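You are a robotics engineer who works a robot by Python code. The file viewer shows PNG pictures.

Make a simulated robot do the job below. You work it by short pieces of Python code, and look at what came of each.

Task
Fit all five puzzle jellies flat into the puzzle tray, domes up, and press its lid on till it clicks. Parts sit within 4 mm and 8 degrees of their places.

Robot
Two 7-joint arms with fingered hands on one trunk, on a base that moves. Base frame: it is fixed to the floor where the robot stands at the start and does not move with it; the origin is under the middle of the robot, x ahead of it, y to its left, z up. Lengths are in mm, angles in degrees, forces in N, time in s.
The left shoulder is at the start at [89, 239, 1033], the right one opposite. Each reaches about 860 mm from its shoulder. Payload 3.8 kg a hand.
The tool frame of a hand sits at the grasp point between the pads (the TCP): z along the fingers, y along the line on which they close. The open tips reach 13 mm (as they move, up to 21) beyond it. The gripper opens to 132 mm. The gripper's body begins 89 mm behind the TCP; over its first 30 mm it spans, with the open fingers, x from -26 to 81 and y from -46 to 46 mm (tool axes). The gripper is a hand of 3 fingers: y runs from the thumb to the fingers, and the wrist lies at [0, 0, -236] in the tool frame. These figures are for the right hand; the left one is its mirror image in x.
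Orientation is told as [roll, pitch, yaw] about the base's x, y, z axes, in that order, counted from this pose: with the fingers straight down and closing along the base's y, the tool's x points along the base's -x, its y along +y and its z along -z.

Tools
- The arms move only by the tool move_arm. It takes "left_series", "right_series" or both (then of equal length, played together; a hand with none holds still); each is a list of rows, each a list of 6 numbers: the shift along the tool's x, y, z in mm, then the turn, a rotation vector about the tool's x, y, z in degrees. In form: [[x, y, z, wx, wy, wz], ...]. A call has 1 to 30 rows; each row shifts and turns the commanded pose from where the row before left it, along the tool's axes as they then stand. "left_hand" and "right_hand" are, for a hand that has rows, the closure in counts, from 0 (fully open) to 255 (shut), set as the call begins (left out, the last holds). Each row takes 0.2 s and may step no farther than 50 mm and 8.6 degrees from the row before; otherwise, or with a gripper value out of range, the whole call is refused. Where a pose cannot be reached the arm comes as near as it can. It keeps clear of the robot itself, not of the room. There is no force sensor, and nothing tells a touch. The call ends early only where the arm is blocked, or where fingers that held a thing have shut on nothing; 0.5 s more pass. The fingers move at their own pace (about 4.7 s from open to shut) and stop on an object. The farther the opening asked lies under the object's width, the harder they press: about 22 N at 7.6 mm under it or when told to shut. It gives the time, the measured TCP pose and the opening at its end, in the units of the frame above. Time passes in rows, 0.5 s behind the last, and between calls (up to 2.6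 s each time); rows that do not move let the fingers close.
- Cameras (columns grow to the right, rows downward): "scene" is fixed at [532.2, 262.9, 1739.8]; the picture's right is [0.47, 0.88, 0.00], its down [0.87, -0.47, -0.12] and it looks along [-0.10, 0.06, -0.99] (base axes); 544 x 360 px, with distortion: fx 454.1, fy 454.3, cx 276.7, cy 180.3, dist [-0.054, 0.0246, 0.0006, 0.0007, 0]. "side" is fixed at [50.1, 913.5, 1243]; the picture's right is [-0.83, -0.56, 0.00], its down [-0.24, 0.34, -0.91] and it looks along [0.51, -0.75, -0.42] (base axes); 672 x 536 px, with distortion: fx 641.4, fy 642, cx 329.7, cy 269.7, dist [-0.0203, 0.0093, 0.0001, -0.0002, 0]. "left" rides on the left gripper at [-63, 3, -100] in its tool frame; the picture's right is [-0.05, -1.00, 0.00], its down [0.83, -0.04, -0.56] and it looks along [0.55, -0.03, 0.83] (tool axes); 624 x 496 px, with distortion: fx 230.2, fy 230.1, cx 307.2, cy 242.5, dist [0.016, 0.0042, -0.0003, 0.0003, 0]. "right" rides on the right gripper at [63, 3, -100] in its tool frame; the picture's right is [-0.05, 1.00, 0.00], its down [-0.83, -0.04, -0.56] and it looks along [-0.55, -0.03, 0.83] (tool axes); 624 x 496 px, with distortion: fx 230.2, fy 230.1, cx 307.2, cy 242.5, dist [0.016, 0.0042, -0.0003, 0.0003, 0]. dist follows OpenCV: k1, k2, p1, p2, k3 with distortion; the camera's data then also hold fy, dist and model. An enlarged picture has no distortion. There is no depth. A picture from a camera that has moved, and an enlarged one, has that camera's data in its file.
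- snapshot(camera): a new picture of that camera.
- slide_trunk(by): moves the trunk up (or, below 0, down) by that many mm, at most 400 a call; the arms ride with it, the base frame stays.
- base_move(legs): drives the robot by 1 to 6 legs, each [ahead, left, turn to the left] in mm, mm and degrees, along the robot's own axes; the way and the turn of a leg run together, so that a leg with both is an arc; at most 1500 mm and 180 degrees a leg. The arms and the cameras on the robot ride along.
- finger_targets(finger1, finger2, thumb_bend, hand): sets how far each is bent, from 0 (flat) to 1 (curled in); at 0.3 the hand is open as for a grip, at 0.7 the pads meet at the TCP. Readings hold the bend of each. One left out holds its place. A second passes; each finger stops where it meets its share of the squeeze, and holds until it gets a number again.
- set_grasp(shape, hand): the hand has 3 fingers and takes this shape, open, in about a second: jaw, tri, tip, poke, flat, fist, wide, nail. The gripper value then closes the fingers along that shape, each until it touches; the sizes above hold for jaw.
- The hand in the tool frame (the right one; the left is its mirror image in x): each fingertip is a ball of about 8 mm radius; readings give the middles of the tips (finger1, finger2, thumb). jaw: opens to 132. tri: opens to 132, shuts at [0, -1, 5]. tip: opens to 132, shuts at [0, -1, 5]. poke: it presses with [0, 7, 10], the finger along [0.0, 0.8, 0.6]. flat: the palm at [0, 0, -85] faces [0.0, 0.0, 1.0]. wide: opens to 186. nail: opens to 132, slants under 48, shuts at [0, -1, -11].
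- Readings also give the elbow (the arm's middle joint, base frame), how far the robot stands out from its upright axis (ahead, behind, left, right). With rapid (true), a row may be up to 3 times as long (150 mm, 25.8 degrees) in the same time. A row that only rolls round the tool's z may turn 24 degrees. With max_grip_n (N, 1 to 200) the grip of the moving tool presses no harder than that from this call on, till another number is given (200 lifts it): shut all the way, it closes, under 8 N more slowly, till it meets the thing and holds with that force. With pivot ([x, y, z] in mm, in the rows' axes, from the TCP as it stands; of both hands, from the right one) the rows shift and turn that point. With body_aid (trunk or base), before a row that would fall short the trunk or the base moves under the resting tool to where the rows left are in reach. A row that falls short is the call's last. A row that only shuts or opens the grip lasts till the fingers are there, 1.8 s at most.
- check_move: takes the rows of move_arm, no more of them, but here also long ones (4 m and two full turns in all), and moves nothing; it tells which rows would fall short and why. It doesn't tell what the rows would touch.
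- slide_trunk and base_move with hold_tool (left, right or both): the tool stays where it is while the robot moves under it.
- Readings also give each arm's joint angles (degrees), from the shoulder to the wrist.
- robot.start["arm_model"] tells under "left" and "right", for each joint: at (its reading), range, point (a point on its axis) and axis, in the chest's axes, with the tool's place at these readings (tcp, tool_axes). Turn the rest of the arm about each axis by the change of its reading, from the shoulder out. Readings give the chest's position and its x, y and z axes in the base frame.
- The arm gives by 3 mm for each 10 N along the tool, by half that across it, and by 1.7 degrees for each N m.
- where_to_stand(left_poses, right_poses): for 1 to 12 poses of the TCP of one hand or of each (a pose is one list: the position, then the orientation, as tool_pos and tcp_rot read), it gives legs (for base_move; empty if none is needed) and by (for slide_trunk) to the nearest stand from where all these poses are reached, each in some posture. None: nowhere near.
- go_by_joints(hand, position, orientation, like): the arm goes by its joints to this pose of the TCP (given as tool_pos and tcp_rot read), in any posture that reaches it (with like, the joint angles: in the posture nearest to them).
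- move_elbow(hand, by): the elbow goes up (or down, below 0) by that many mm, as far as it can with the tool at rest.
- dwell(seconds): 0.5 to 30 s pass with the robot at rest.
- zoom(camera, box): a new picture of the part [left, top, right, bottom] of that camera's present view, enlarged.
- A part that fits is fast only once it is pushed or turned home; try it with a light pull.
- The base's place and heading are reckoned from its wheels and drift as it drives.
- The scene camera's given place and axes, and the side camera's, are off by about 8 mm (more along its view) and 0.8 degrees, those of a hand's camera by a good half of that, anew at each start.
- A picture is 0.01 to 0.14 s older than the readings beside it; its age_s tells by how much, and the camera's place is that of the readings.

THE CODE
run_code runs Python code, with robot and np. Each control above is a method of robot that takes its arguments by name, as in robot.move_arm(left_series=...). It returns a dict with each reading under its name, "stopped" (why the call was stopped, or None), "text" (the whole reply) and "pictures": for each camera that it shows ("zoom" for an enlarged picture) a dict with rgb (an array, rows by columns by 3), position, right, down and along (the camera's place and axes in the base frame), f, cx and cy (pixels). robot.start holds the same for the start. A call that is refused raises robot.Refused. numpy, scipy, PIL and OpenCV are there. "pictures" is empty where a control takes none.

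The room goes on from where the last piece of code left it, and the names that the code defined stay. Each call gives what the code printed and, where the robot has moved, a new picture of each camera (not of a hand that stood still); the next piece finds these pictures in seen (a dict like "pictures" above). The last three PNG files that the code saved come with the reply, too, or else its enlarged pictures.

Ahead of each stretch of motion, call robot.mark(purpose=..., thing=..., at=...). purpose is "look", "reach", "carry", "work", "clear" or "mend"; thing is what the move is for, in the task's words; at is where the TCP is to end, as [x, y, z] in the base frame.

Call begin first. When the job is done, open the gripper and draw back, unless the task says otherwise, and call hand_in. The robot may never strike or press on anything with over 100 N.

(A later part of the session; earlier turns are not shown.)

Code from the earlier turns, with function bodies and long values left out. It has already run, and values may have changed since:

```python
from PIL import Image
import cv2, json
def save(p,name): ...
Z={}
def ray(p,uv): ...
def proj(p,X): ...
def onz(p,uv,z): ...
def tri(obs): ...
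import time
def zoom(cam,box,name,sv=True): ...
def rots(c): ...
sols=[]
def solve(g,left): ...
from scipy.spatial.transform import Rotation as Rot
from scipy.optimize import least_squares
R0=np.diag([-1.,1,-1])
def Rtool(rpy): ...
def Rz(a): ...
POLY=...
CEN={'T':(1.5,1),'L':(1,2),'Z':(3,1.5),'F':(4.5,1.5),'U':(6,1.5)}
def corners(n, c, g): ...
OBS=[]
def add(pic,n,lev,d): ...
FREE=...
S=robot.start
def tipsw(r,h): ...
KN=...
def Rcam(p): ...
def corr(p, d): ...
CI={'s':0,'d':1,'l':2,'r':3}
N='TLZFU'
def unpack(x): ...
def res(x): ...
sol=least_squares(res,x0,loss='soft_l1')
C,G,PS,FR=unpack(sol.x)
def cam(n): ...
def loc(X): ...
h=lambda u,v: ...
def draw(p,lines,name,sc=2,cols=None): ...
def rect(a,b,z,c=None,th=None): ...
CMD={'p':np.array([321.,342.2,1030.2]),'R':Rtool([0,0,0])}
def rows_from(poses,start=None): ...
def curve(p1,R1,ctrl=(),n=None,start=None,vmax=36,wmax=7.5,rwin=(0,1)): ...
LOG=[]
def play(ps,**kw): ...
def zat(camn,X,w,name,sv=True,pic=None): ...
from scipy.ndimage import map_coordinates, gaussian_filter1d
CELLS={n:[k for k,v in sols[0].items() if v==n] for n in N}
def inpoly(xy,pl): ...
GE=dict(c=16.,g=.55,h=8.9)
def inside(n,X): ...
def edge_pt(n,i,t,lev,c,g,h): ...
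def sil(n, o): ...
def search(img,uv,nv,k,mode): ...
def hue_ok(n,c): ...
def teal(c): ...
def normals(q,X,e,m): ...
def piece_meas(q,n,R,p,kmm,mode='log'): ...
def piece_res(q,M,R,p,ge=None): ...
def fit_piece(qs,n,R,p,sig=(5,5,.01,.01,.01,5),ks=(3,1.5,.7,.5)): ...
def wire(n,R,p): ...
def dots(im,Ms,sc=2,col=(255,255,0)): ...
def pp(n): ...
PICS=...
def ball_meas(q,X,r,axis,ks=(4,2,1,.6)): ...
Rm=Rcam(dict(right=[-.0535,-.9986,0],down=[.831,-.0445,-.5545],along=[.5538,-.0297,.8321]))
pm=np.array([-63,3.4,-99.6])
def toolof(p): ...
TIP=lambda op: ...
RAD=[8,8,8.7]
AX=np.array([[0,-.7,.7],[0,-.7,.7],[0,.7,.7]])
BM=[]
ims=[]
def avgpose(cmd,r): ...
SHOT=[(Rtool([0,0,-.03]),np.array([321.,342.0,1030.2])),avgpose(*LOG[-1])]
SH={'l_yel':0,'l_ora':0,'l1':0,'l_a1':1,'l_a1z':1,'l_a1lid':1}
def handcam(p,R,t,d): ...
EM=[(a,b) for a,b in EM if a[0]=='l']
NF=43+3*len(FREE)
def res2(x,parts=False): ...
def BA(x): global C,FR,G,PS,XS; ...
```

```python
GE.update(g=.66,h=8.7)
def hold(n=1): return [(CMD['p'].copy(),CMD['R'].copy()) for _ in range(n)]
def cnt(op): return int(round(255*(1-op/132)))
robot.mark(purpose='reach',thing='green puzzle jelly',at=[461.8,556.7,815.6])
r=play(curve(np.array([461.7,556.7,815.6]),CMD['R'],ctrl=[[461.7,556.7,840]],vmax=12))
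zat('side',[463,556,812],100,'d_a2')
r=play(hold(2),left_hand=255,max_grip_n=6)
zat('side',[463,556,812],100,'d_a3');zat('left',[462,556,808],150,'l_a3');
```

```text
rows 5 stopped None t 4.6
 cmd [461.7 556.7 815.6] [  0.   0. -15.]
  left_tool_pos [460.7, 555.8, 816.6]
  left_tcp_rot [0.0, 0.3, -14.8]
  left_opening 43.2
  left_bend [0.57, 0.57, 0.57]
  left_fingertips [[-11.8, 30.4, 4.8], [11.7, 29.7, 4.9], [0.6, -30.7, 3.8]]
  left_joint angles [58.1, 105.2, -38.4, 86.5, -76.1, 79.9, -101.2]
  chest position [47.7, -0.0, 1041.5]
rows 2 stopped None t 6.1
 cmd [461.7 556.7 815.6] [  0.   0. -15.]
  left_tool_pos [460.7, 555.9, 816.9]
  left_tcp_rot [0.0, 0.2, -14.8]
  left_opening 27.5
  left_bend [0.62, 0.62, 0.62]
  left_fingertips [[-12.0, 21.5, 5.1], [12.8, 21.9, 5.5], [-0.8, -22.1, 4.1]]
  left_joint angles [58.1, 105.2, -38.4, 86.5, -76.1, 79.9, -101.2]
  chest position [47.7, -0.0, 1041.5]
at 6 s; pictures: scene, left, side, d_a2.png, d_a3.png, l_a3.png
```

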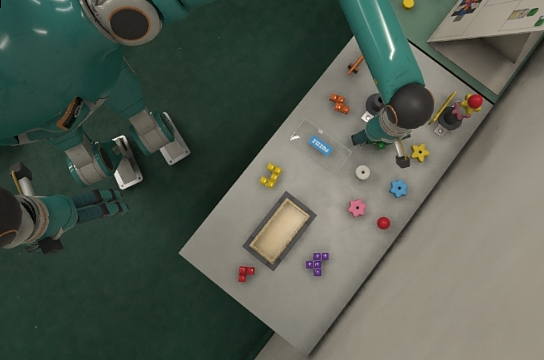

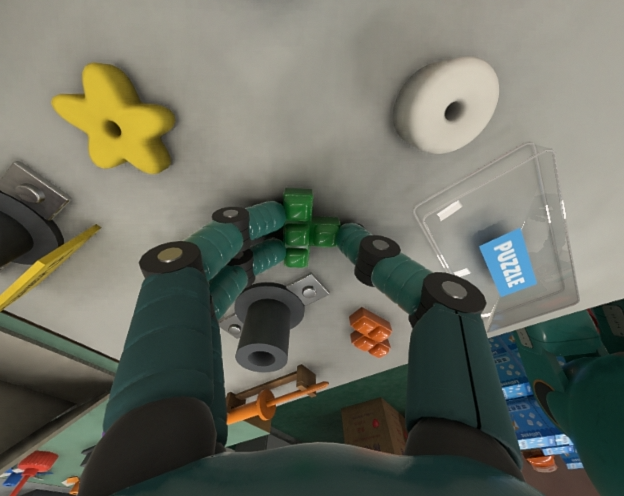

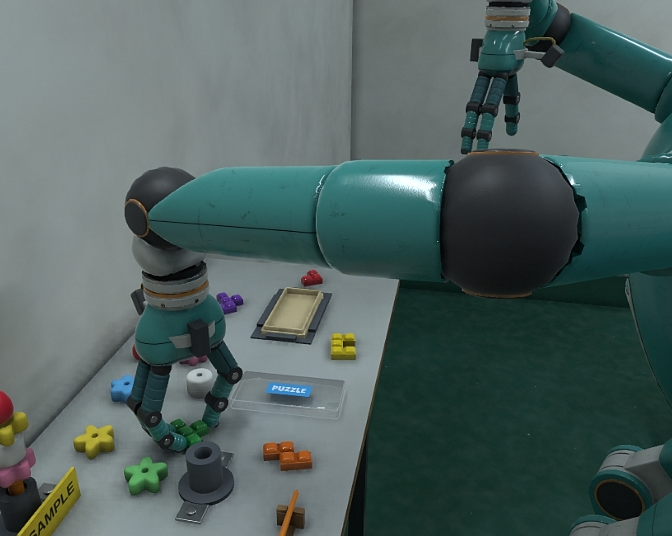

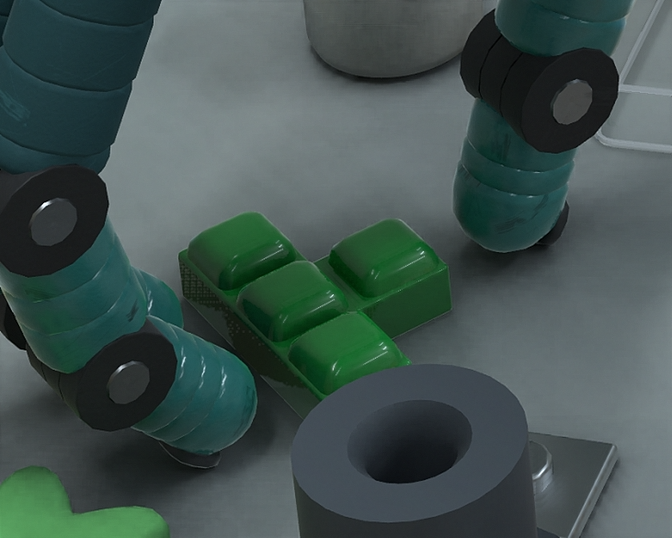

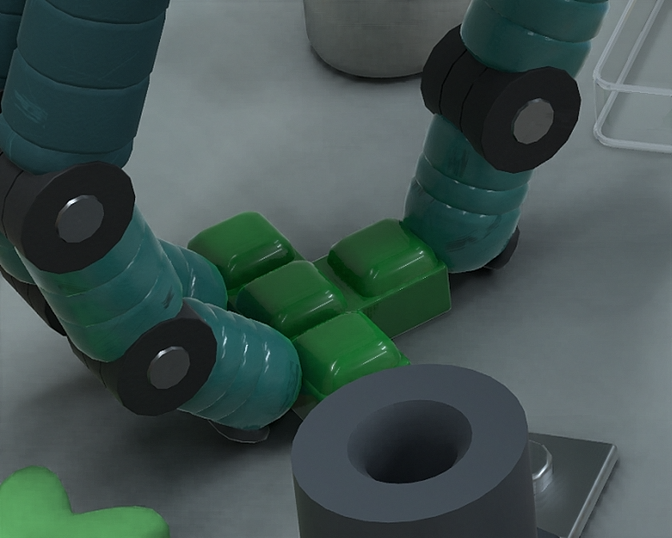

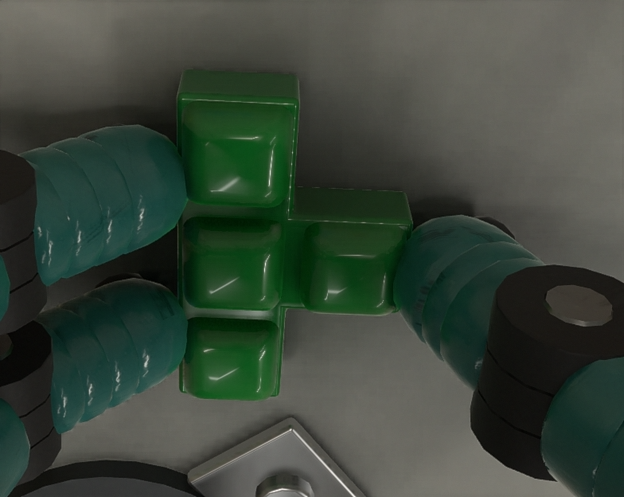

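```python
I3=np.eye(3)
def tcam(n): return handcam(Z[n],I3,np.zeros(3),C[2])
def eul(R): return Rot.from_matrix(R).as_euler('xyz',degrees=True)
def inhand(pic,n,R,p,sig=(3,3,3,3,3,3),ks=(3,1.5,.7,.5),name='o1.png'):
    q=tcam(pic);R,p,Ms,info=fit_piece([q],n,R,p,sig=sig,ks=ks);print('in hand',n,p,eul(R0@R),info)
    if name: Image.fromarray(dots(draw(q,wire(n,R,p),None),Ms)).save(name)
    return R,p
Rh,ph=inhand('l_a3','T',R0,np.array([0,0,15.]),sig=(3,3,3,.1,.1,3))
inhand('l_a3','T',Rh,ph,name=None)
for pic,op in (('d_a1',44),('d_a2',44),('d_a3',27.5)):
    q=cam(pic);c_=LOG[0][0] if pic=='d_a1' else CMD
    M=ball_meas(q,c_['p']+c_['R']@TIP(op)[2],RAD[2],c_['R']@AX[2]);print(pic,c_['R'].T@(M['X']-c_['p'])-TIP(op)[2],len(M['uv']),M['rms'])
print(toolof(Z['l_a3'])[1])
```

```text
in hand T [-0.58  0.27 13.65] [-0.03 -0.    0.06] [(56, 113, 0.11)]
in hand T [-1.23  0.01 12.81] [-2.11 -2.41  0.29] [(68, 134, 0.11)]
d_a1 [ 1.05  0.85 -1.14] 30 0.1276674135459388
d_a2 [-0.04  0.07 -0.33] 16 0.1122937519465393
d_a3 [-0.77 -0.07 -0.96] 9 0.08246088604397911
[461.2  558.7  816.16]
at 6 s; pictures: o1.png
```

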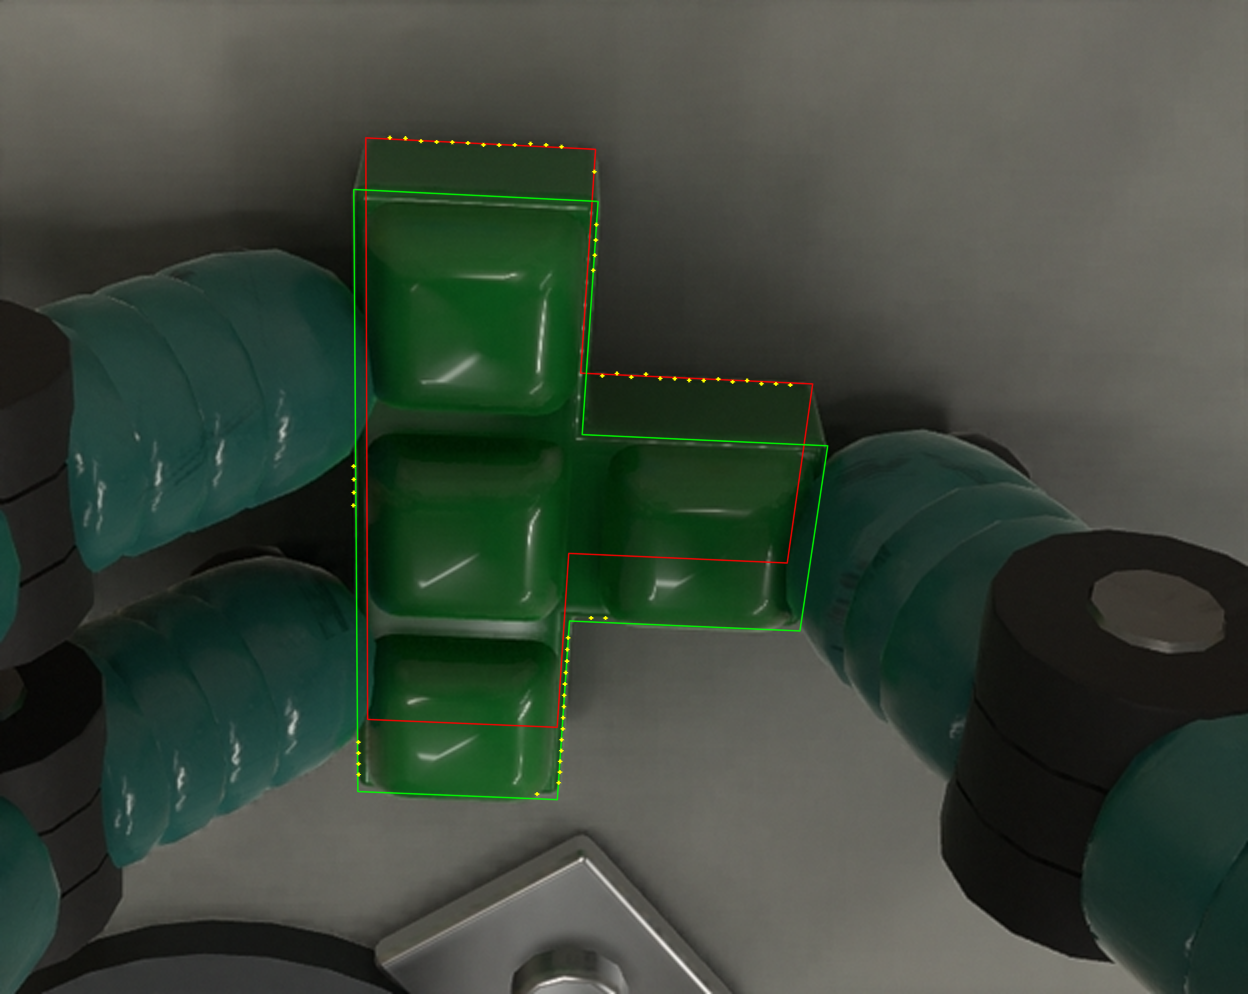

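```python
fc=np.mean([FR[k] for k in 'ABCD'],0);ax=(FR['C']+FR['D']-FR['A']-FR['B']);TH=np.degrees(np.arctan2(ax[1],ax[0]))
TR=dict(R=Rz(TH),p=np.r_[fc[:2],G[0]]+Rz(TH)@[-.2,-.3,0]);print(TH,TR['p'])
def slot(n): return np.array([(CEN[n][0]-3.5)*16,-(CEN[n][1]-1.5)*16,0])
def tool_for(Rh,ph,Rp,pp_):
    # piece pose (Rp,pp_) in tray frame -> tool pose in base
    Rw=TR['R']@Rp;pw=TR['p']+TR['R']@pp_;R=Rw@Rh.T;return pw-R@ph,R
Rh,ph=R0.copy(),np.array([0,.3,14.5])
t,R=tool_for(Rh,ph,I3,slot('T')+[0,0,22])
robot.mark(purpose='carry',thing='green puzzle jelly',at=list(map(float,t-[0,0,11])))
r=play(curve(t,R,ctrl=[CMD['p']+[0,0,60],CMD['p']+[0,0,90],t+[0,0,70]],vmax=32,rwin=(.1,.95)))
zat('side',TR['p']+[0,10,15],112,'d_b1');zat('left',TR['p']+[0,0,8],300,'l_b1w');zat('left',t-[0,0,14],160,'l_b1');
```

```text
-66.834288226421 [533.65 288.33 800.98]
rows 14 stopped None t 9.2
 cmd [528.14 320.77 837.48] [  0.     0.   -66.83]
  left_tool_pos [527.1, 319.7, 836.7]
  left_tcp_rot [-0.1, 0.0, -66.5]
  left_opening 27.3
  left_bend [0.62, 0.62, 0.62]
  left_fingertips [[-12.0, 21.5, 5.1], [12.8, 21.9, 5.5], [-0.8, -22.1, 4.1]]
  left_joint angles [82.3, 75.9, -38.2, 99.8, -93.4, 102.0, -114.8]
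  chest position [47.7, 0.0, 1042.2]
at 9 s; pictures: scene, left, side, d_b1.png, l_b1w.png, l_b1.png
```

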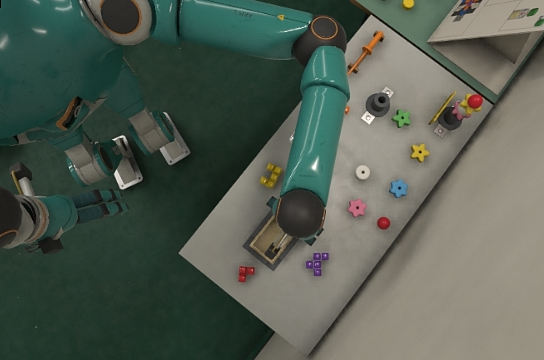

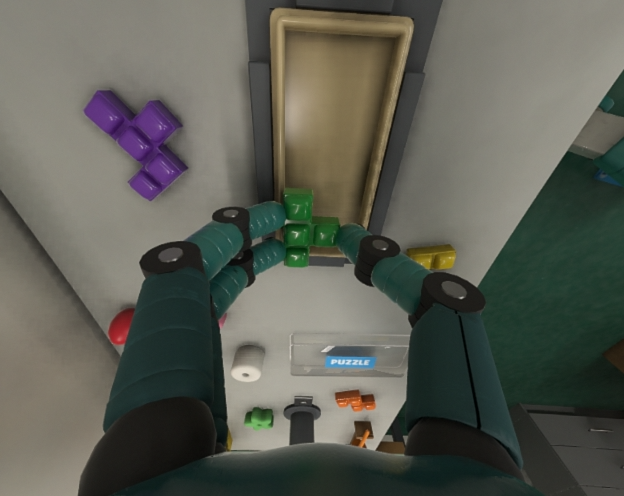

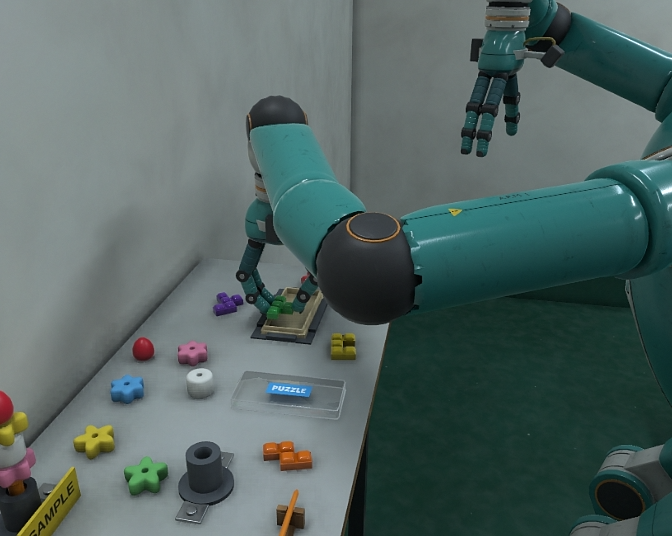

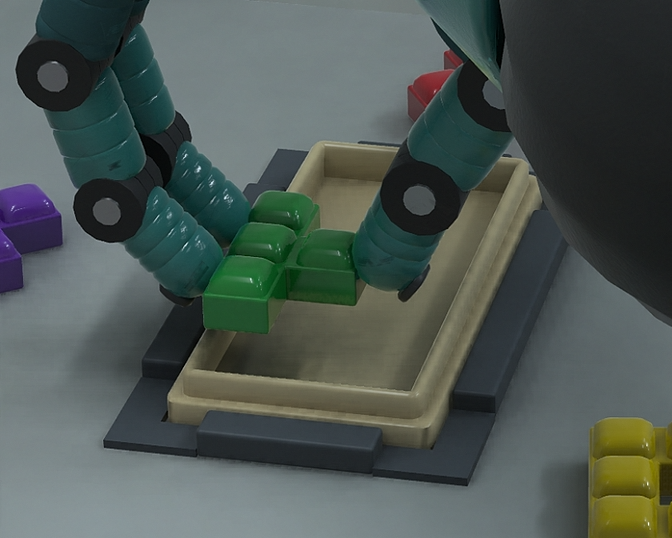

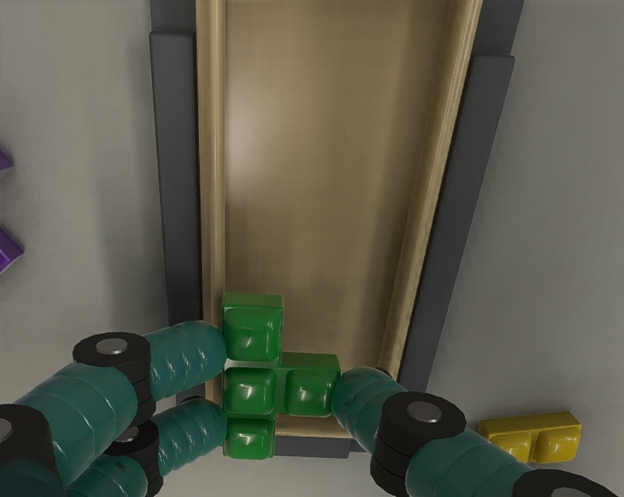

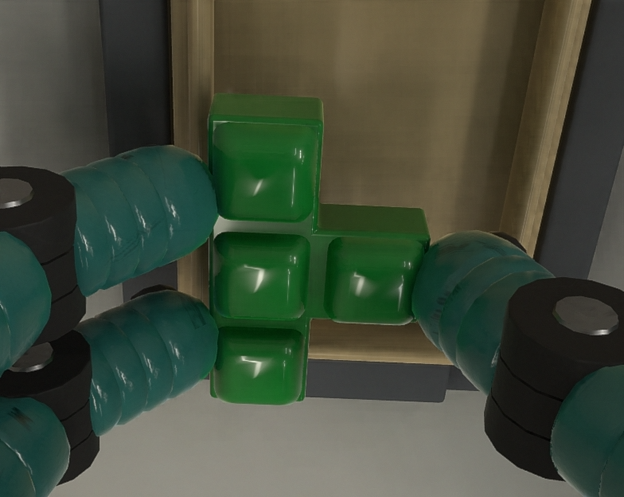

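```python
zoom('left',[70,80,220,205],'l_b1f',False);zoom('left',[310,340,414,423],'l_b1o');zoom('left',[240,0,450,160],'l_b1t');zoom('side',[246,288,318,346],'d_b1z');
SHOT.append(avgpose(*LOG[-1]))
for k in ('l_b1f','l_b1o','l_b1t','l_b1','l_b1w'): SH[k]=2
```

```text
at 9 s; pictures: l_b1o.png, l_b1t.png, d_b1z.png
```

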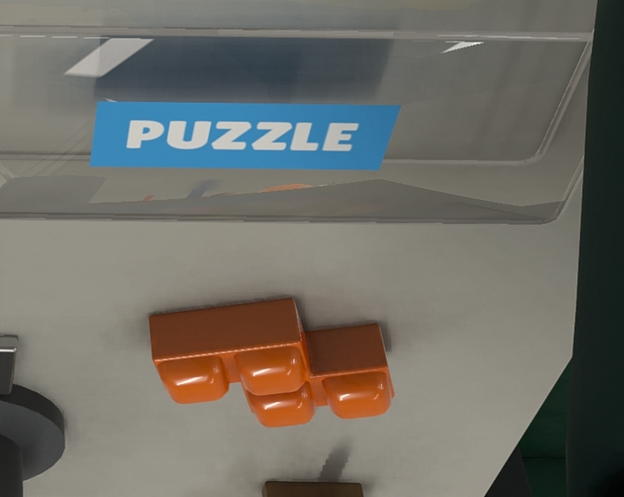

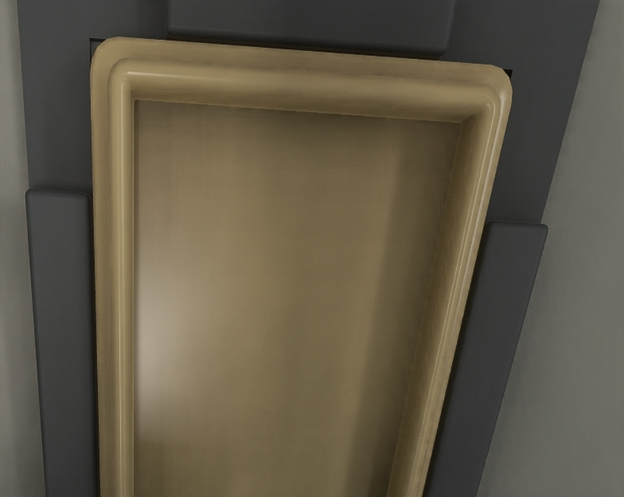

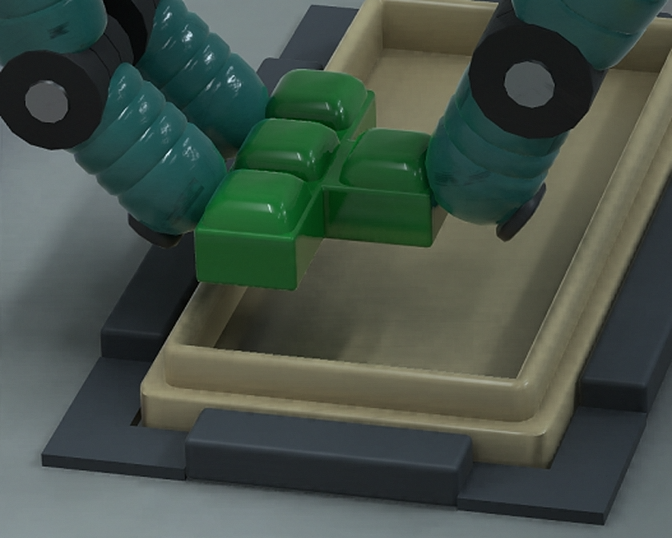

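```python
TG0=np.array([56.4,24.4,3.3,12.5,62,30,6.4,73.1,41.1,1.6,6.2]) # a,b,zf,zr,A,B,zl,Fx,Fy,zp,zb
TG=TG0.copy();TP=np.r_[TR['p'][:2],TH];FP=np.r_[fc[:2],TH]
SID=[(0,1),(0,-1),(1,1),(1,-1)]
def tedge(kind,s,tg):
    ax,sg=SID[s];a=tg[ax];A=tg[4+ax];F=tg[7+ax]
    off,z,r={'fl':(a,tg[2],0),'ri':(a+1.4,tg[3]-1.4,1.4),'ro':(a+1.6,tg[3]-1.4,1.4),'le':(A-.8,tg[6]-.8,.8),'ft':(F,tg[9],0),'fb':(F,0,0),'bl':(F-.7,tg[10]-.7,.7)}[kind]
    P0=np.zeros(3);P0[ax]=sg*off;P0[2]=z;e=np.zeros(3);e[1-ax]=1;nr=np.zeros(3);nr[ax]=sg
    return P0,e,nr,r
def tray_inside(X,tg):
    x,y,z=np.abs(X[...,0]),np.abs(X[...,1]),X[...,2];d=np.maximum(x-tg[0],y-tg[1]);D=np.maximum(x-tg[4],y-tg[5]);F=np.maximum(x-tg[7],y-tg[8])
    rim=np.hypot(d-1.5,np.maximum(z-tg[3]+1.5,0))<1.5
    return (z>0)&(rim|((d>0)&(D<-.3)&(z<tg[6]-.3))|((D>1)&(F<-.3)&(z<tg[10]-.3)&((x<44)|(y<20))))
def beige(c):
    r,g,b=(c+2).T;return (r>1.18*b)&(g>1.1*b)&(r>.95*g)&(r<1.4*g)&(r<2.6*b)
def dark(c):
    r,g,b=(c+2).T;return (c.sum(1)<290)&(r<1.2*b)&(g<1.2*b)&(b<1.6*r)&(g<1.35*r)
def neutral(c):
    r,g,b=(c+2).T;return (r<1.2*b)&(g<1.2*b)&(b<1.25*r)&(g<1.25*r)
def tray_meas(q,RT,pT,RF,pF,kmm,tg=None):
    tg=TG if tg is None else tg;out=[]
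    for kind in ('fl','ri','ro','le','ft','fb','bl'):
        R,p=(RF,pF) if kind in('ft','fb','bl') else (RT,pT);o=R.T@(q['position']-p)
        for s,(ax,sg) in enumerate(SID):
            P0,e,nr,r=tedge(kind,s,tg);outside=(o-P0)@nr>r
            if kind in('fl','le','ft','bl','ro') and outside: continue
            if kind=='fb' and not outside: continue
            if kind=='ri' and (o-P0)@nr<-r: continue
            L=tg[1-ax]-2;t=np.arange(-L,L,1.5);bl=(20,44)[ax]
            if kind in('ft','fb'): t=np.arange(bl+3,tg[8-ax]-1,1.5);t=np.r_[t,-t]
            if kind=='bl': t=np.arange(-bl+3,bl-3,1.5)
            v=P0-o;v-=e*(v@e);v/=np.linalg.norm(v);m=np.cross(v,e);m*=np.sign(m@(-nr if kind in('ri','fl') else nr)) or 1
            X=P0+t[:,None]*e+r*m;vv=o-X;vv/=np.linalg.norm(vv,axis=1)[:,None]
            vis=~tray_inside((X+.3*m)[:,None]+vv[:,None]*np.arange(.5,40,.4)[None,:,None],tg).any(1)
            Xw=X[vis]@R.T+p
            Xw=Xw[(Xw-q['position'])@q['along']>20]
            if len(Xw)==0: continue
            uv,nv=normals(q,Xw,R@e,R@m);scl=q['f']/np.mean((Xw-q['position'])@q['along'])
            w,gr,ok,ci,co=search(q['rgb'],uv,nv,max((min(kmm,1.) if kind in('fl','ri') else kmm)*scl,2.5),'log')
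            ok&={'fl':beige(ci)&beige(co)&(gr>1.2),'ri':beige(ci)&beige(co)&(gr>2),'ro':beige(ci)&~beige(co)&(dark(co)|neutral(co)),'le':beige(ci)&dark(co)}.get(kind,dark(ci)&neutral(co)&(co.sum(1)>ci.sum(1)*1.3))
            if ok.sum()>=3: out.append(dict(kind=kind,s=s,uv=w[ok],m=m))
    return out
def rays(q,uv):
    d=np.c_[(uv-[q['cx'],q['cy']])/q['f'],np.ones(len(uv))]@np.array([q['right'],q['down'],q['along']]);return d/np.linalg.norm(d,axis=1)[:,None]
def tray_res(q,Ms,RT,pT,RF,pF,tg,cat=True):
    out=[]
    for M in Ms:
        R,p=(RF,pF) if M['kind'] in('ft','fb','bl') else (RT,pT);P0,e,nr,r=tedge(M['kind'],M['s'],tg)
        d=rays(q,M['uv'])@R;n=np.cross(d,e);n/=np.linalg.norm(n,axis=1)[:,None];n*=np.sign(n@M['m'])[:,None]
        out.append(n@(R.T@(q['position']-p)-P0)-r)
    return (np.concatenate(out) if out else np.zeros(0)) if cat else out
def P3(v,z=None): return Rz(v[2]),np.r_[v[:2],G[0] if z is None else z]
def cam(n):
    if n[0]!='l': return corr(Z[n],C[CI[n[0]]])
    return handcam(Z[n],*shotpose(SH[n]),C[2])
DS={0:XS[NF:NF+6],1:XS[NF+6:NF+12]}
def shotpose(k,d=None):
    d=DS.get(k,np.zeros(6)) if d is None else d;R,t=SHOT[k];return Rot.from_rotvec(d[3:],degrees=True).as_matrix()@R,t+d[:3]
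def twire(): 
    R,p=P3(TP);return [rect(TG[0],TG[1],TG[2],p,TP[2]),rect(TG[0],TG[1],TG[3]-1.4,p,TP[2]),rect(TG[4],TG[5],TG[6],p,TP[2]),rect(TG[7],TG[8],TG[9],P3(FP)[1],FP[2])]
def fit_shot(k,pics,ks=(2.5,1.2,.6),sig=(1.5,1.5,1.5,.15,.15,.3)):
    d=DS.get(k,np.zeros(6))
    for kk in ks:
        Ms=[tray_meas(handcam(Z[n],*shotpose(k,d),C[2]),*P3(TP),*P3(FP),kk) for n in pics]
        f=lambda d:np.r_[np.concatenate([tray_res(handcam(Z[n],*shotpose(k,d),C[2]),M,*P3(TP),*P3(FP),TG) for n,M in zip(pics,Ms)])/.4,d/sig]
        d=least_squares(f,d,loss='soft_l1').x
    DS[k]=d;print('shot',k,d,'rms',np.sqrt(np.mean(f(d)[:-6]**2))*.4,len(f(d)));return Ms
fit_shot(2,['l_b1t','l_b1w','l_b1'])
TPICS=['l_b1t','l_b1w','l_b1','d_t1','d_t2','s_t1','s_t2','d_b1z']
TM={n:tray_meas(cam(n),*P3(TP),*P3(FP),1.0) for n in TPICS}
def sheet(ims,name,w=700,h=560,nc=2):
    ims=[cv2.resize(i,(w,h),interpolation=cv2.INTER_AREA) for i in ims]
    while len(ims)%nc: ims.append(np.zeros_like(ims[0]))
    Image.fromarray(np.vstack([np.hstack(ims[i:i+nc]) for i in range(0,len(ims),nc)])).save(name)
sheet([dots(draw(cam(n),twire(),None),TM[n]) for n in TPICS[:4]],'o1.png');sheet([dots(draw(cam(n),twire(),None),TM[n]) for n in TPICS[4:]],'o2.png')
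```

```text
shot 2 [ 0.16 -0.19 -0.34  0.07 -0.46  0.06] rms 0.1838604213896795 514
at 9 s; pictures: o1.png, o2.png
```

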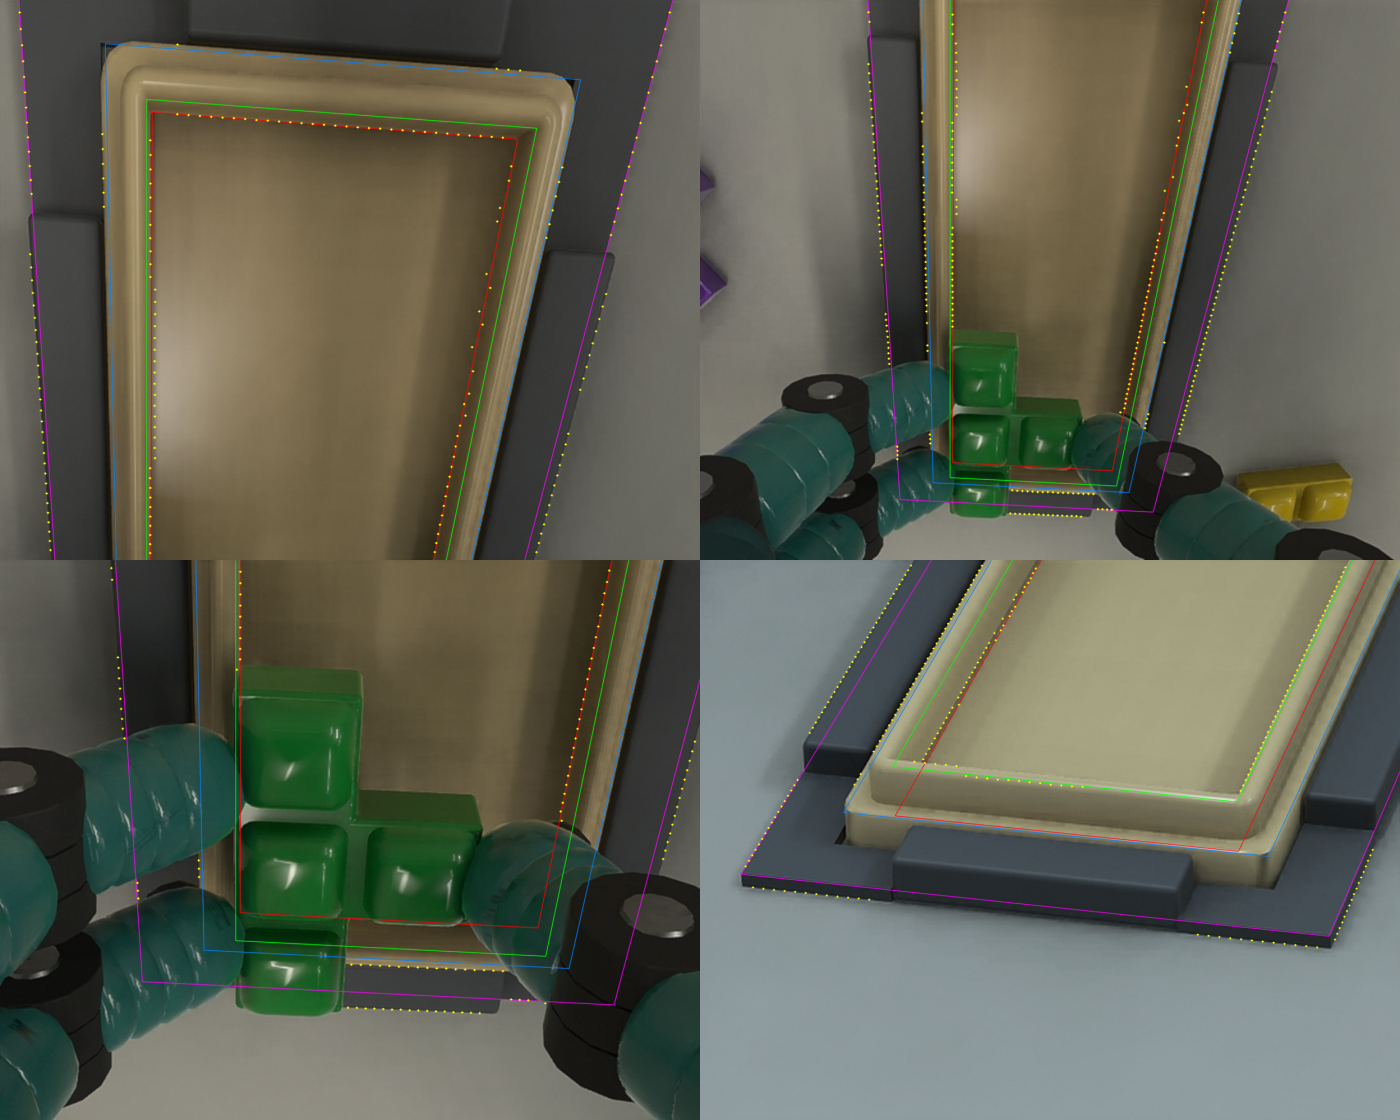

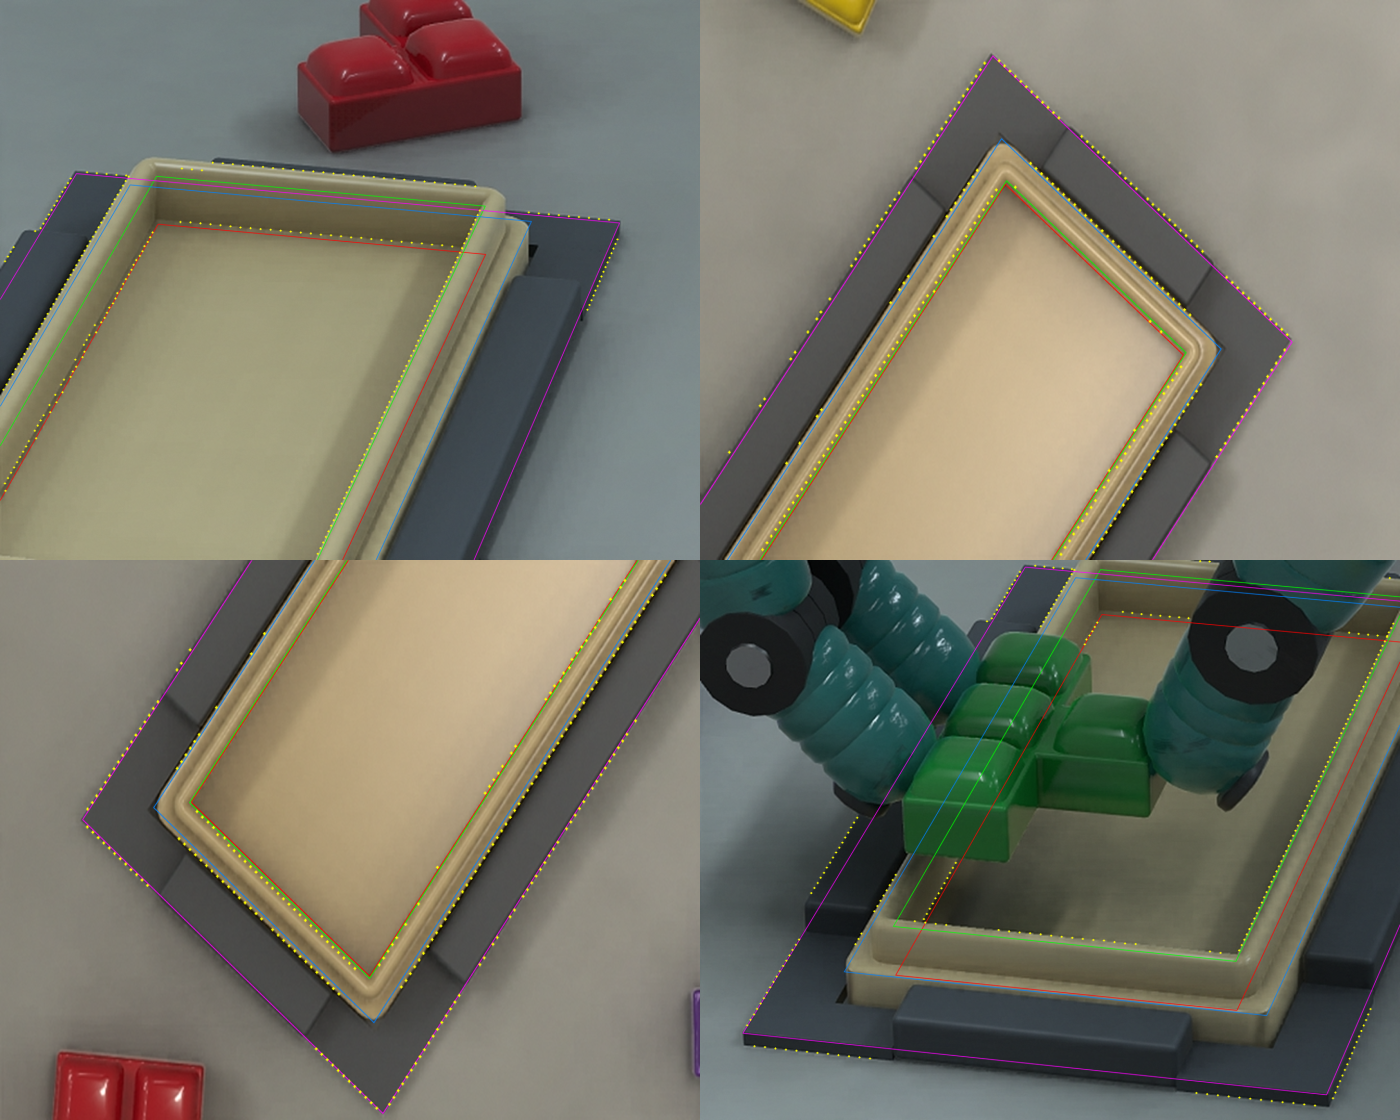

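```python
add('l_b1o','Z',0,{(2,3):(148,314),(2,1):(294,297),(3,0):(379,323)});add('l_b1o','Z',1,{(2,3):(153,361),(2,1):(302,340),(3,0):(388,367)})
for k,uv in {'l2':(97,102),'l1':(401,105),'l0':(380,169),'l3':(90,165)}.items(): FREE[k].append(('l_b1o',uv))
R,p,Ms,info=fit_piece([cam('l_b1f')],'F',*pp('F'),sig=(5,5,3,.01,.01,5));print(p,info);EM.append(('l_b1f',Ms[0]))
for n in TM:
    if n[0]=='s': TM[n]=[M for M in TM[n] if M['kind'] not in('fl','ri')]
    if n[0]=='d': TM[n]=[M for M in TM[n] if not(M['kind']=='fl' and M['s']==2)]
R,p,Ms,info=fit_piece([tcam('l_b1')],'T',Rh,ph,sig=(3,3,1,1,1,3));print(p,info)
HELD=[dict(n='T',shot=2,R=Rh,p=ph,edges=[('l_b1',Ms[0])],clicks=[('d_b1z',k,lev,uv) for k,lev,uv in [((0,0),1,(195,229)),((0,1),1,(295,235)),((0,0),0,(197,282)),((0,1),0,(296,290)),((1,1),1,(324,187)),((1,1),0,(325,237)),((1,2),0,(432,247)),((3,1),1,(374,92))]])]
V=dict(C=C.copy(),G=G.copy(),TG=TG.copy(),TP=TP.copy(),FP=FP.copy(),**{'P'+n:PS[n].copy() for n in N},**{'F_'+k:FR[k].copy() for k in FREE})
def res3(v):
    C=v['C'];z0,c,g,h=v['G'];cache={};sh=[shotpose(k,v['S%d'%k]) for k in range(len(SHOT))]
    def cam(n):
        if n not in cache: cache[n]=handcam(Z[n],*sh[SH[n]],C[2]) if n[0]=='l' else corr(Z[n],C[CI[n[0]]])
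        return cache[n]
    def e(pic,X,uv,s):
        q=cam(pic);dist=(X-q['position'])@q['along'];return (proj(q,X)[0]-uv)*dist/q['f']/s
    o={k:[] for k in ('obs','free','kn','pri','edge','ball','shot','tray','held')};cs={n:corners(n,c,g) for n in N};PR={n:P3(v['P'+n],z0) for n in N}
    for pic,n,k,lev,uv in OBS: o['obs']+=list(e(pic,PR[n][0]@np.r_[cs[n][POLY[n].index(k)],lev*h]+PR[n][1],uv,.25))
    for k,ob in FREE.items():
        for pic,uv in ob: o['free']+=list(e(pic,v['F_'+k],uv,0.3))
    for pic,X,uv in KN: o['kn']+=list(e(pic,X,uv,1.5))
    for i,s in enumerate([(5,5,10,.5,.5,.5)]*2+[(3,3,5,.3,.3,.3)]*2): o['pri']+=list(C[i]/s)
    o['pri']+=[(c-16)/.05]+list((v['TG']-TG0)/1.)
    for pic,M in EM: o['edge']+=list(piece_res(cam(pic),M,*PR[M['n']],(c,g,h))/.4)
    for pic,k,i,op,uv in BM:
        q=cam(pic);X=sh[k][1]+sh[k][0]@TIP(op)[i];o['ball']+=list((np.linalg.norm(np.cross(rays(q,uv),X-q['position']),axis=1)-RAD[i])/1.0)
    for pic,Ms in TM.items(): o['tray']+=list(tray_res(cam(pic),Ms,*P3(v['TP'],z0),*P3(v['FP'],z0),v['TG'])/.5)
    for j,H in enumerate(HELD):
        d=v['H%d'%j];Rs,ts=sh[H['shot']];R=Rs@Rot.from_rotvec(d[3:],degrees=True).as_matrix()@H['R'];p=ts+Rs@(H['p']+d[:3]);n=H['n']
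        for pic,M in H['edges']: o['held']+=list(piece_res(cam(pic),M,R,p,(c,g,h))/.4)
        for pic,k,lev,uv in H['clicks']: o['held']+=list(e(pic,R@np.r_[cs[n][POLY[n].index(k)],lev*h]+p,uv,.25))
        o['pri']+=list(d/3)
    for k in range(len(SHOT)): o['shot']+=list(v['S%d'%k]/[.45,.45,.45,.12,.12,.12])
    return o
def BA3():
    global C,G,TG,TP,FP,PS,FR
    for k in range(len(SHOT)): V.setdefault('S%d'%k,DS.get(k,np.zeros(6)).copy())
    for j in range(len(HELD)): V.setdefault('H%d'%j,np.zeros(6))
    ks=list(V);ix=np.cumsum([0]+[V[k].size for k in ks]);un=lambda x:{k:x[a:b].reshape(V[k].shape) for k,a,b in zip(ks,ix,ix[1:])}
    so=least_squares(lambda x:np.concatenate(list(res3(un(x)).values())),np.concatenate([V[k].ravel() for k in ks]),loss='soft_l1',max_nfev=20)
    V.update(un(so.x));sd=un(np.sqrt(np.diag(np.linalg.inv(so.jac.T@so.jac))))
    C,G,TG,TP,FP=[V[k].copy() for k in ('C','G','TG','TP','FP')];PS={n:V['P'+n].copy() for n in N};FR={k:V['F_'+k] for k in FREE}
    for k in range(len(SHOT)): DS[k]=V['S%d'%k]
    print({k:round(float(np.sqrt(np.mean(np.square(a)))),2) for k,a in res3(V).items()})
    for k in ks:
        if k[:2]!='F_': print(k,V[k],'+-',sd[k] if k!='C' else sd[k][2])
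t0=time.time();BA3();print(time.time()-t0)
def heldpose(j):
    H=HELD[j];d=V['H%d'%j];return Rot.from_rotvec(d[3:],degrees=True).as_matrix()@H['R'],H['p']+d[:3]
def intray(R,p):
    RT,pT=P3(TP);return RT.T@R,RT.T@(p-pT)
Rh,ph=heldpose(0);Rs,ts=shotpose(2);Rp,pq=intray(Rs@Rh,ts+Rs@ph);print(ph,eul(R0@Rh),'in tray',pq-slot('T'),eul(Rp))
```

```text
[631.13 323.37 799.82] [(111, 126, 0.19)]
[-0.22  0.19 14.59] [(59, 114, 0.1)]
{'obs': 0.86, 'free': 1.03, 'kn': 0.84, 'pri': 0.68, 'edge': 0.39, 'ball': 0.19, 'shot': 0.45, 'tray': 0.35, 'held': 0.38}
C [[ 9.22  2.84 -4.68  0.51  0.5   0.15]
 [ 4.96  5.01 -6.49 -0.27 -0.02 -0.07]
 [-2.38 -1.73 -5.94  0.07 -0.03  0.03]
 [-6.   -0.56  1.21 -0.36 -0.11 -0.2 ]] +- [0.3  0.31 0.38 0.09 0.1  0.1 ]
G [800.97  15.98   0.68   8.54] +- [0.44 0.03 0.02 0.07]
TG [56.68 24.5   3.78 12.91 62.65 30.61  7.13 73.3  41.24  1.86  6.29] +- [0.11 0.05 0.12 0.09 0.12 0.07 0.36 0.14 0.07 0.14 0.15]
TP [533.57 288.54 -66.74] +- [0.42 0.38 0.1 ]
FP [533.57 288.5  -66.7 ] +- [0.43 0.39 0.09]
PT [461.71 556.73 -14.97] +- [0.44 0.41 0.18]
PL [579.2  187.07 -33.06] +- [0.56 0.49 0.28]
PZ [358.18 529.27 131.24] +- [0.43 0.41 0.15]
PF [ 630.36  322.83 -117.72] +- [0.5  0.44 0.16]
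PU [424.9  326.69  34.12] +- [0.36 0.36 0.13]
S0 [ 0.25 -0.35 -0.12  0.01 -0.01 -0.03] +- [0.43 0.46 0.37 0.1  0.1  0.08]
S1 [-0.08  0.09  0.13 -0.01  0.04 -0.01] +- [0.38 0.38 0.36 0.1  0.11 0.09]
S2 [ 0.37 -0.18  0.47 -0.04 -0.01  0.05] +- [0.4  0.35 0.38 0.1  0.09 0.08]
H0 [-0.07 -0.2   0.31  0.77  0.54 -0.25] +- [0.26 0.16 0.34 0.54 0.43 0.22]
13.232822179794312
[-0.07  0.1  14.81] [-0.77  0.54  0.25] in tray [ 0.92 -0.6  21.78] [-0.83  0.51  0.37]
at 9 s; pictures: none, as the robot has not moved
```

```python
GE.update(c=G[1],g=G[2],h=G[3])
def correct(k,Rh,ph,Rp,pq):
    # commanded pose that brings the held thing to (Rp,pq) in the tray frame, given measured shot k
    RT,pT=P3(TP);Rw=RT@Rp@Rh.T;tw=pT+RT@pq-Rw@ph;Rs,ts=shotpose(k)
    return CMD['p']+tw-ts,Rw@Rs.T@CMD['R']
t,R=correct(2,Rh,ph,Rot.from_euler('xyz',[-.8,.5,0],degrees=True).as_matrix(),slot('T')+[-.1,.1,10.4]);print(t,eul(R@R0))
robot.mark(purpose='carry',thing='green puzzle jelly',at=list(map(float,t)))
r=play(curve(t,R,ctrl=[t+[0,0,8]],vmax=5))
zoom('side',[246,288,318,346],'d_b2');zat('left',t-[0,0,14],160,'l_b2');
```

```text
[528.37 321.99 826.09] [  0.03  -0.01 -67.21]
rows 4 stopped None t 10.4
 cmd [528.37 321.99 826.09] [  0.03  -0.01 -67.21]
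  left_tool_pos [526.8, 323.0, 826.2]
  left_tcp_rot [0.0, 0.0, -66.9]
  left_opening 27.3
  left_bend [0.62, 0.62, 0.62]
  left_fingertips [[-12.0, 21.5, 5.1], [12.8, 21.9, 5.5], [-0.8, -22.1, 4.1]]
  left_joint angles [81.2, 75.7, -38.6, 99.5, -94.2, 100.7, -115.8]
  chest position [47.6, 0.0, 1042.2]
at 10 s; pictures: scene, left, side, d_b2.png, l_b2.png
```

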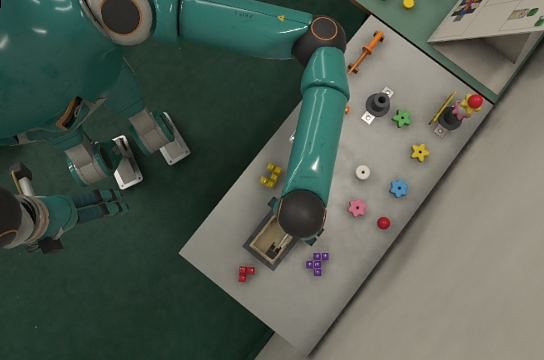

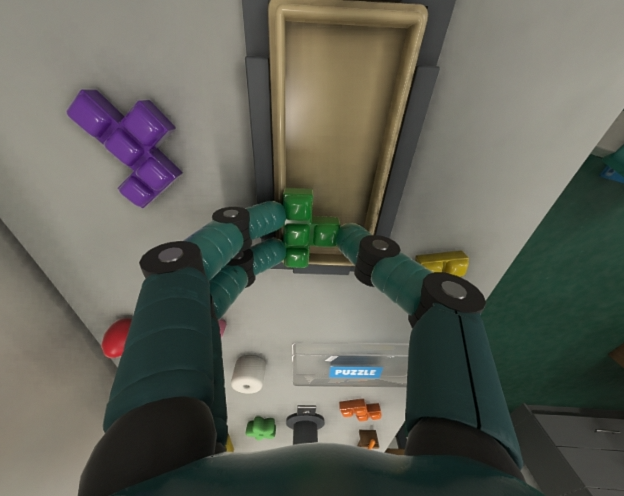

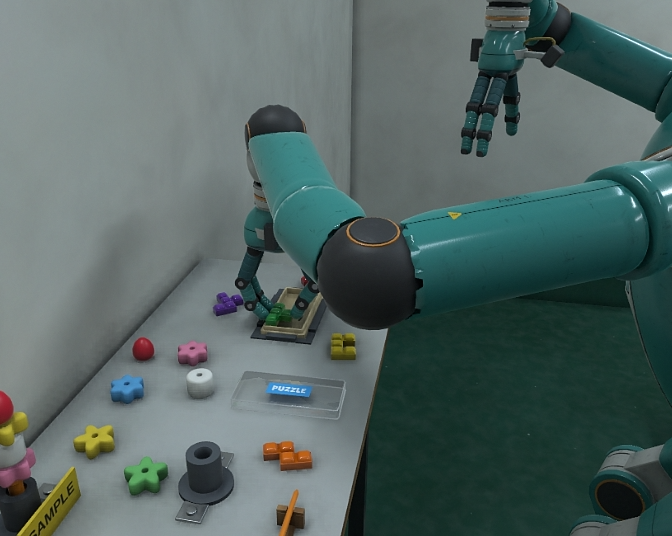

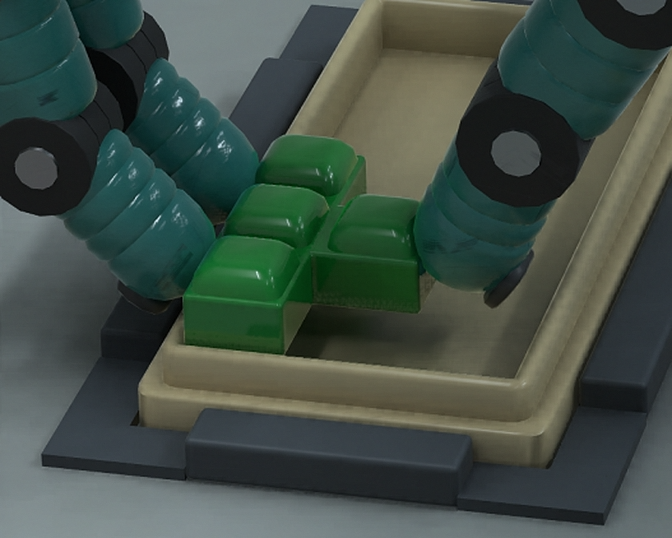

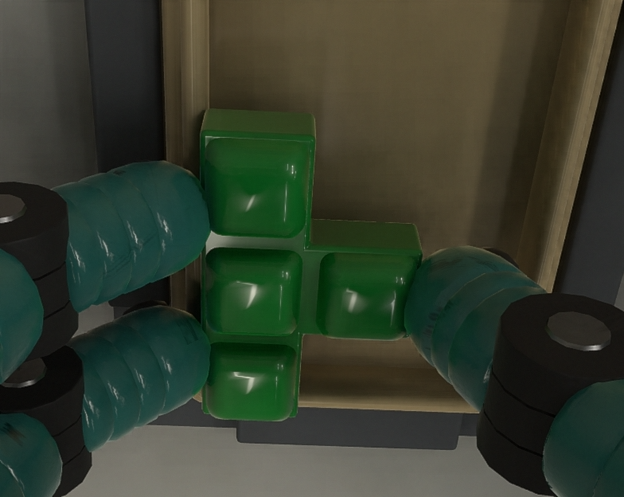

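```python
def newshot(*names):
    SHOT.append(avgpose(*LOG[-1]));k=len(SHOT)-1
    for n in names: SH[n]=k
    return k
zoom('left',[230,0,450,170],'l_b2t',False);k=newshot('l_b2','l_b2t');fit_shot(k,['l_b2','l_b2t'])
Rs,ts=shotpose(k);Rp,pq=intray(Rs@Rh,ts+Rs@ph);print('in tray',pq-slot('T'),eul(Rp),ts-CMD['p'])
robot.mark(purpose='clear',thing='green puzzle jelly',at=list(map(float,CMD['p'])))
r=play(hold(1),left_hand=cnt(36))
zoom('side',[246,288,318,346],'d_b3');zat('left',t-[0,0,14],160,'l_b3');SH['l_b3']=k
def placed(pics,n,sig=(2,2,.3,.3,.3,3),name=None):
    RT,pT=P3(TP);R,p,Ms,info=fit_piece([cam(a) for a in pics],n,RT,pT+RT@(slot(n)+[0,0,TG[2]]),sig=sig,ks=(2,1.2,.7,.5));Rp,pq=intray(R,p);print(n,'placed',pq-slot(n),eul(Rp),info)
    if name: Image.fromarray(dots(draw(cam(pics[0]),wire(n,R,p),None),Ms[:1])).save(name)
    return R,p
R_,p_=placed(['l_b3'],'T');draw(cam('d_b3'),wire('T',R_,p_),'o1.png');
```

```text
shot 3 [ 0.48  1.07 -0.54 -1.03 -0.13  0.19] rms 0.18877396507725297 297
in tray [-2.02  0.8   9.83] [-1.04 -0.45  0.12] [-0.3   1.58 -0.49]
rows 1 stopped None t 11.4
 cmd [528.37 321.99 826.09] [  0.03  -0.01 -67.21]
  left_tool_pos [526.7, 323.0, 826.3]
  left_tcp_rot [0.0, 0.0, -66.9]
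  left_opening 34.8
  left_bend [0.59, 0.59, 0.6]
  left_fingertips [[-12.3, 25.7, 4.9], [13.0, 25.4, 5.1], [-0.4, -26.8, 4.8]]
  left_joint angles [81.2, 75.7, -38.5, 99.6, -94.2, 100.7, -115.8]
  chest position [47.6, 0.0, 1042.2]
T placed [-1.31 -1.8   3.31] [0.04 0.04 1.18] [(74, 113, 0.1)]
at 11 s; pictures: scene, left, side, d_b3.png, l_b3.png, o1.png
```

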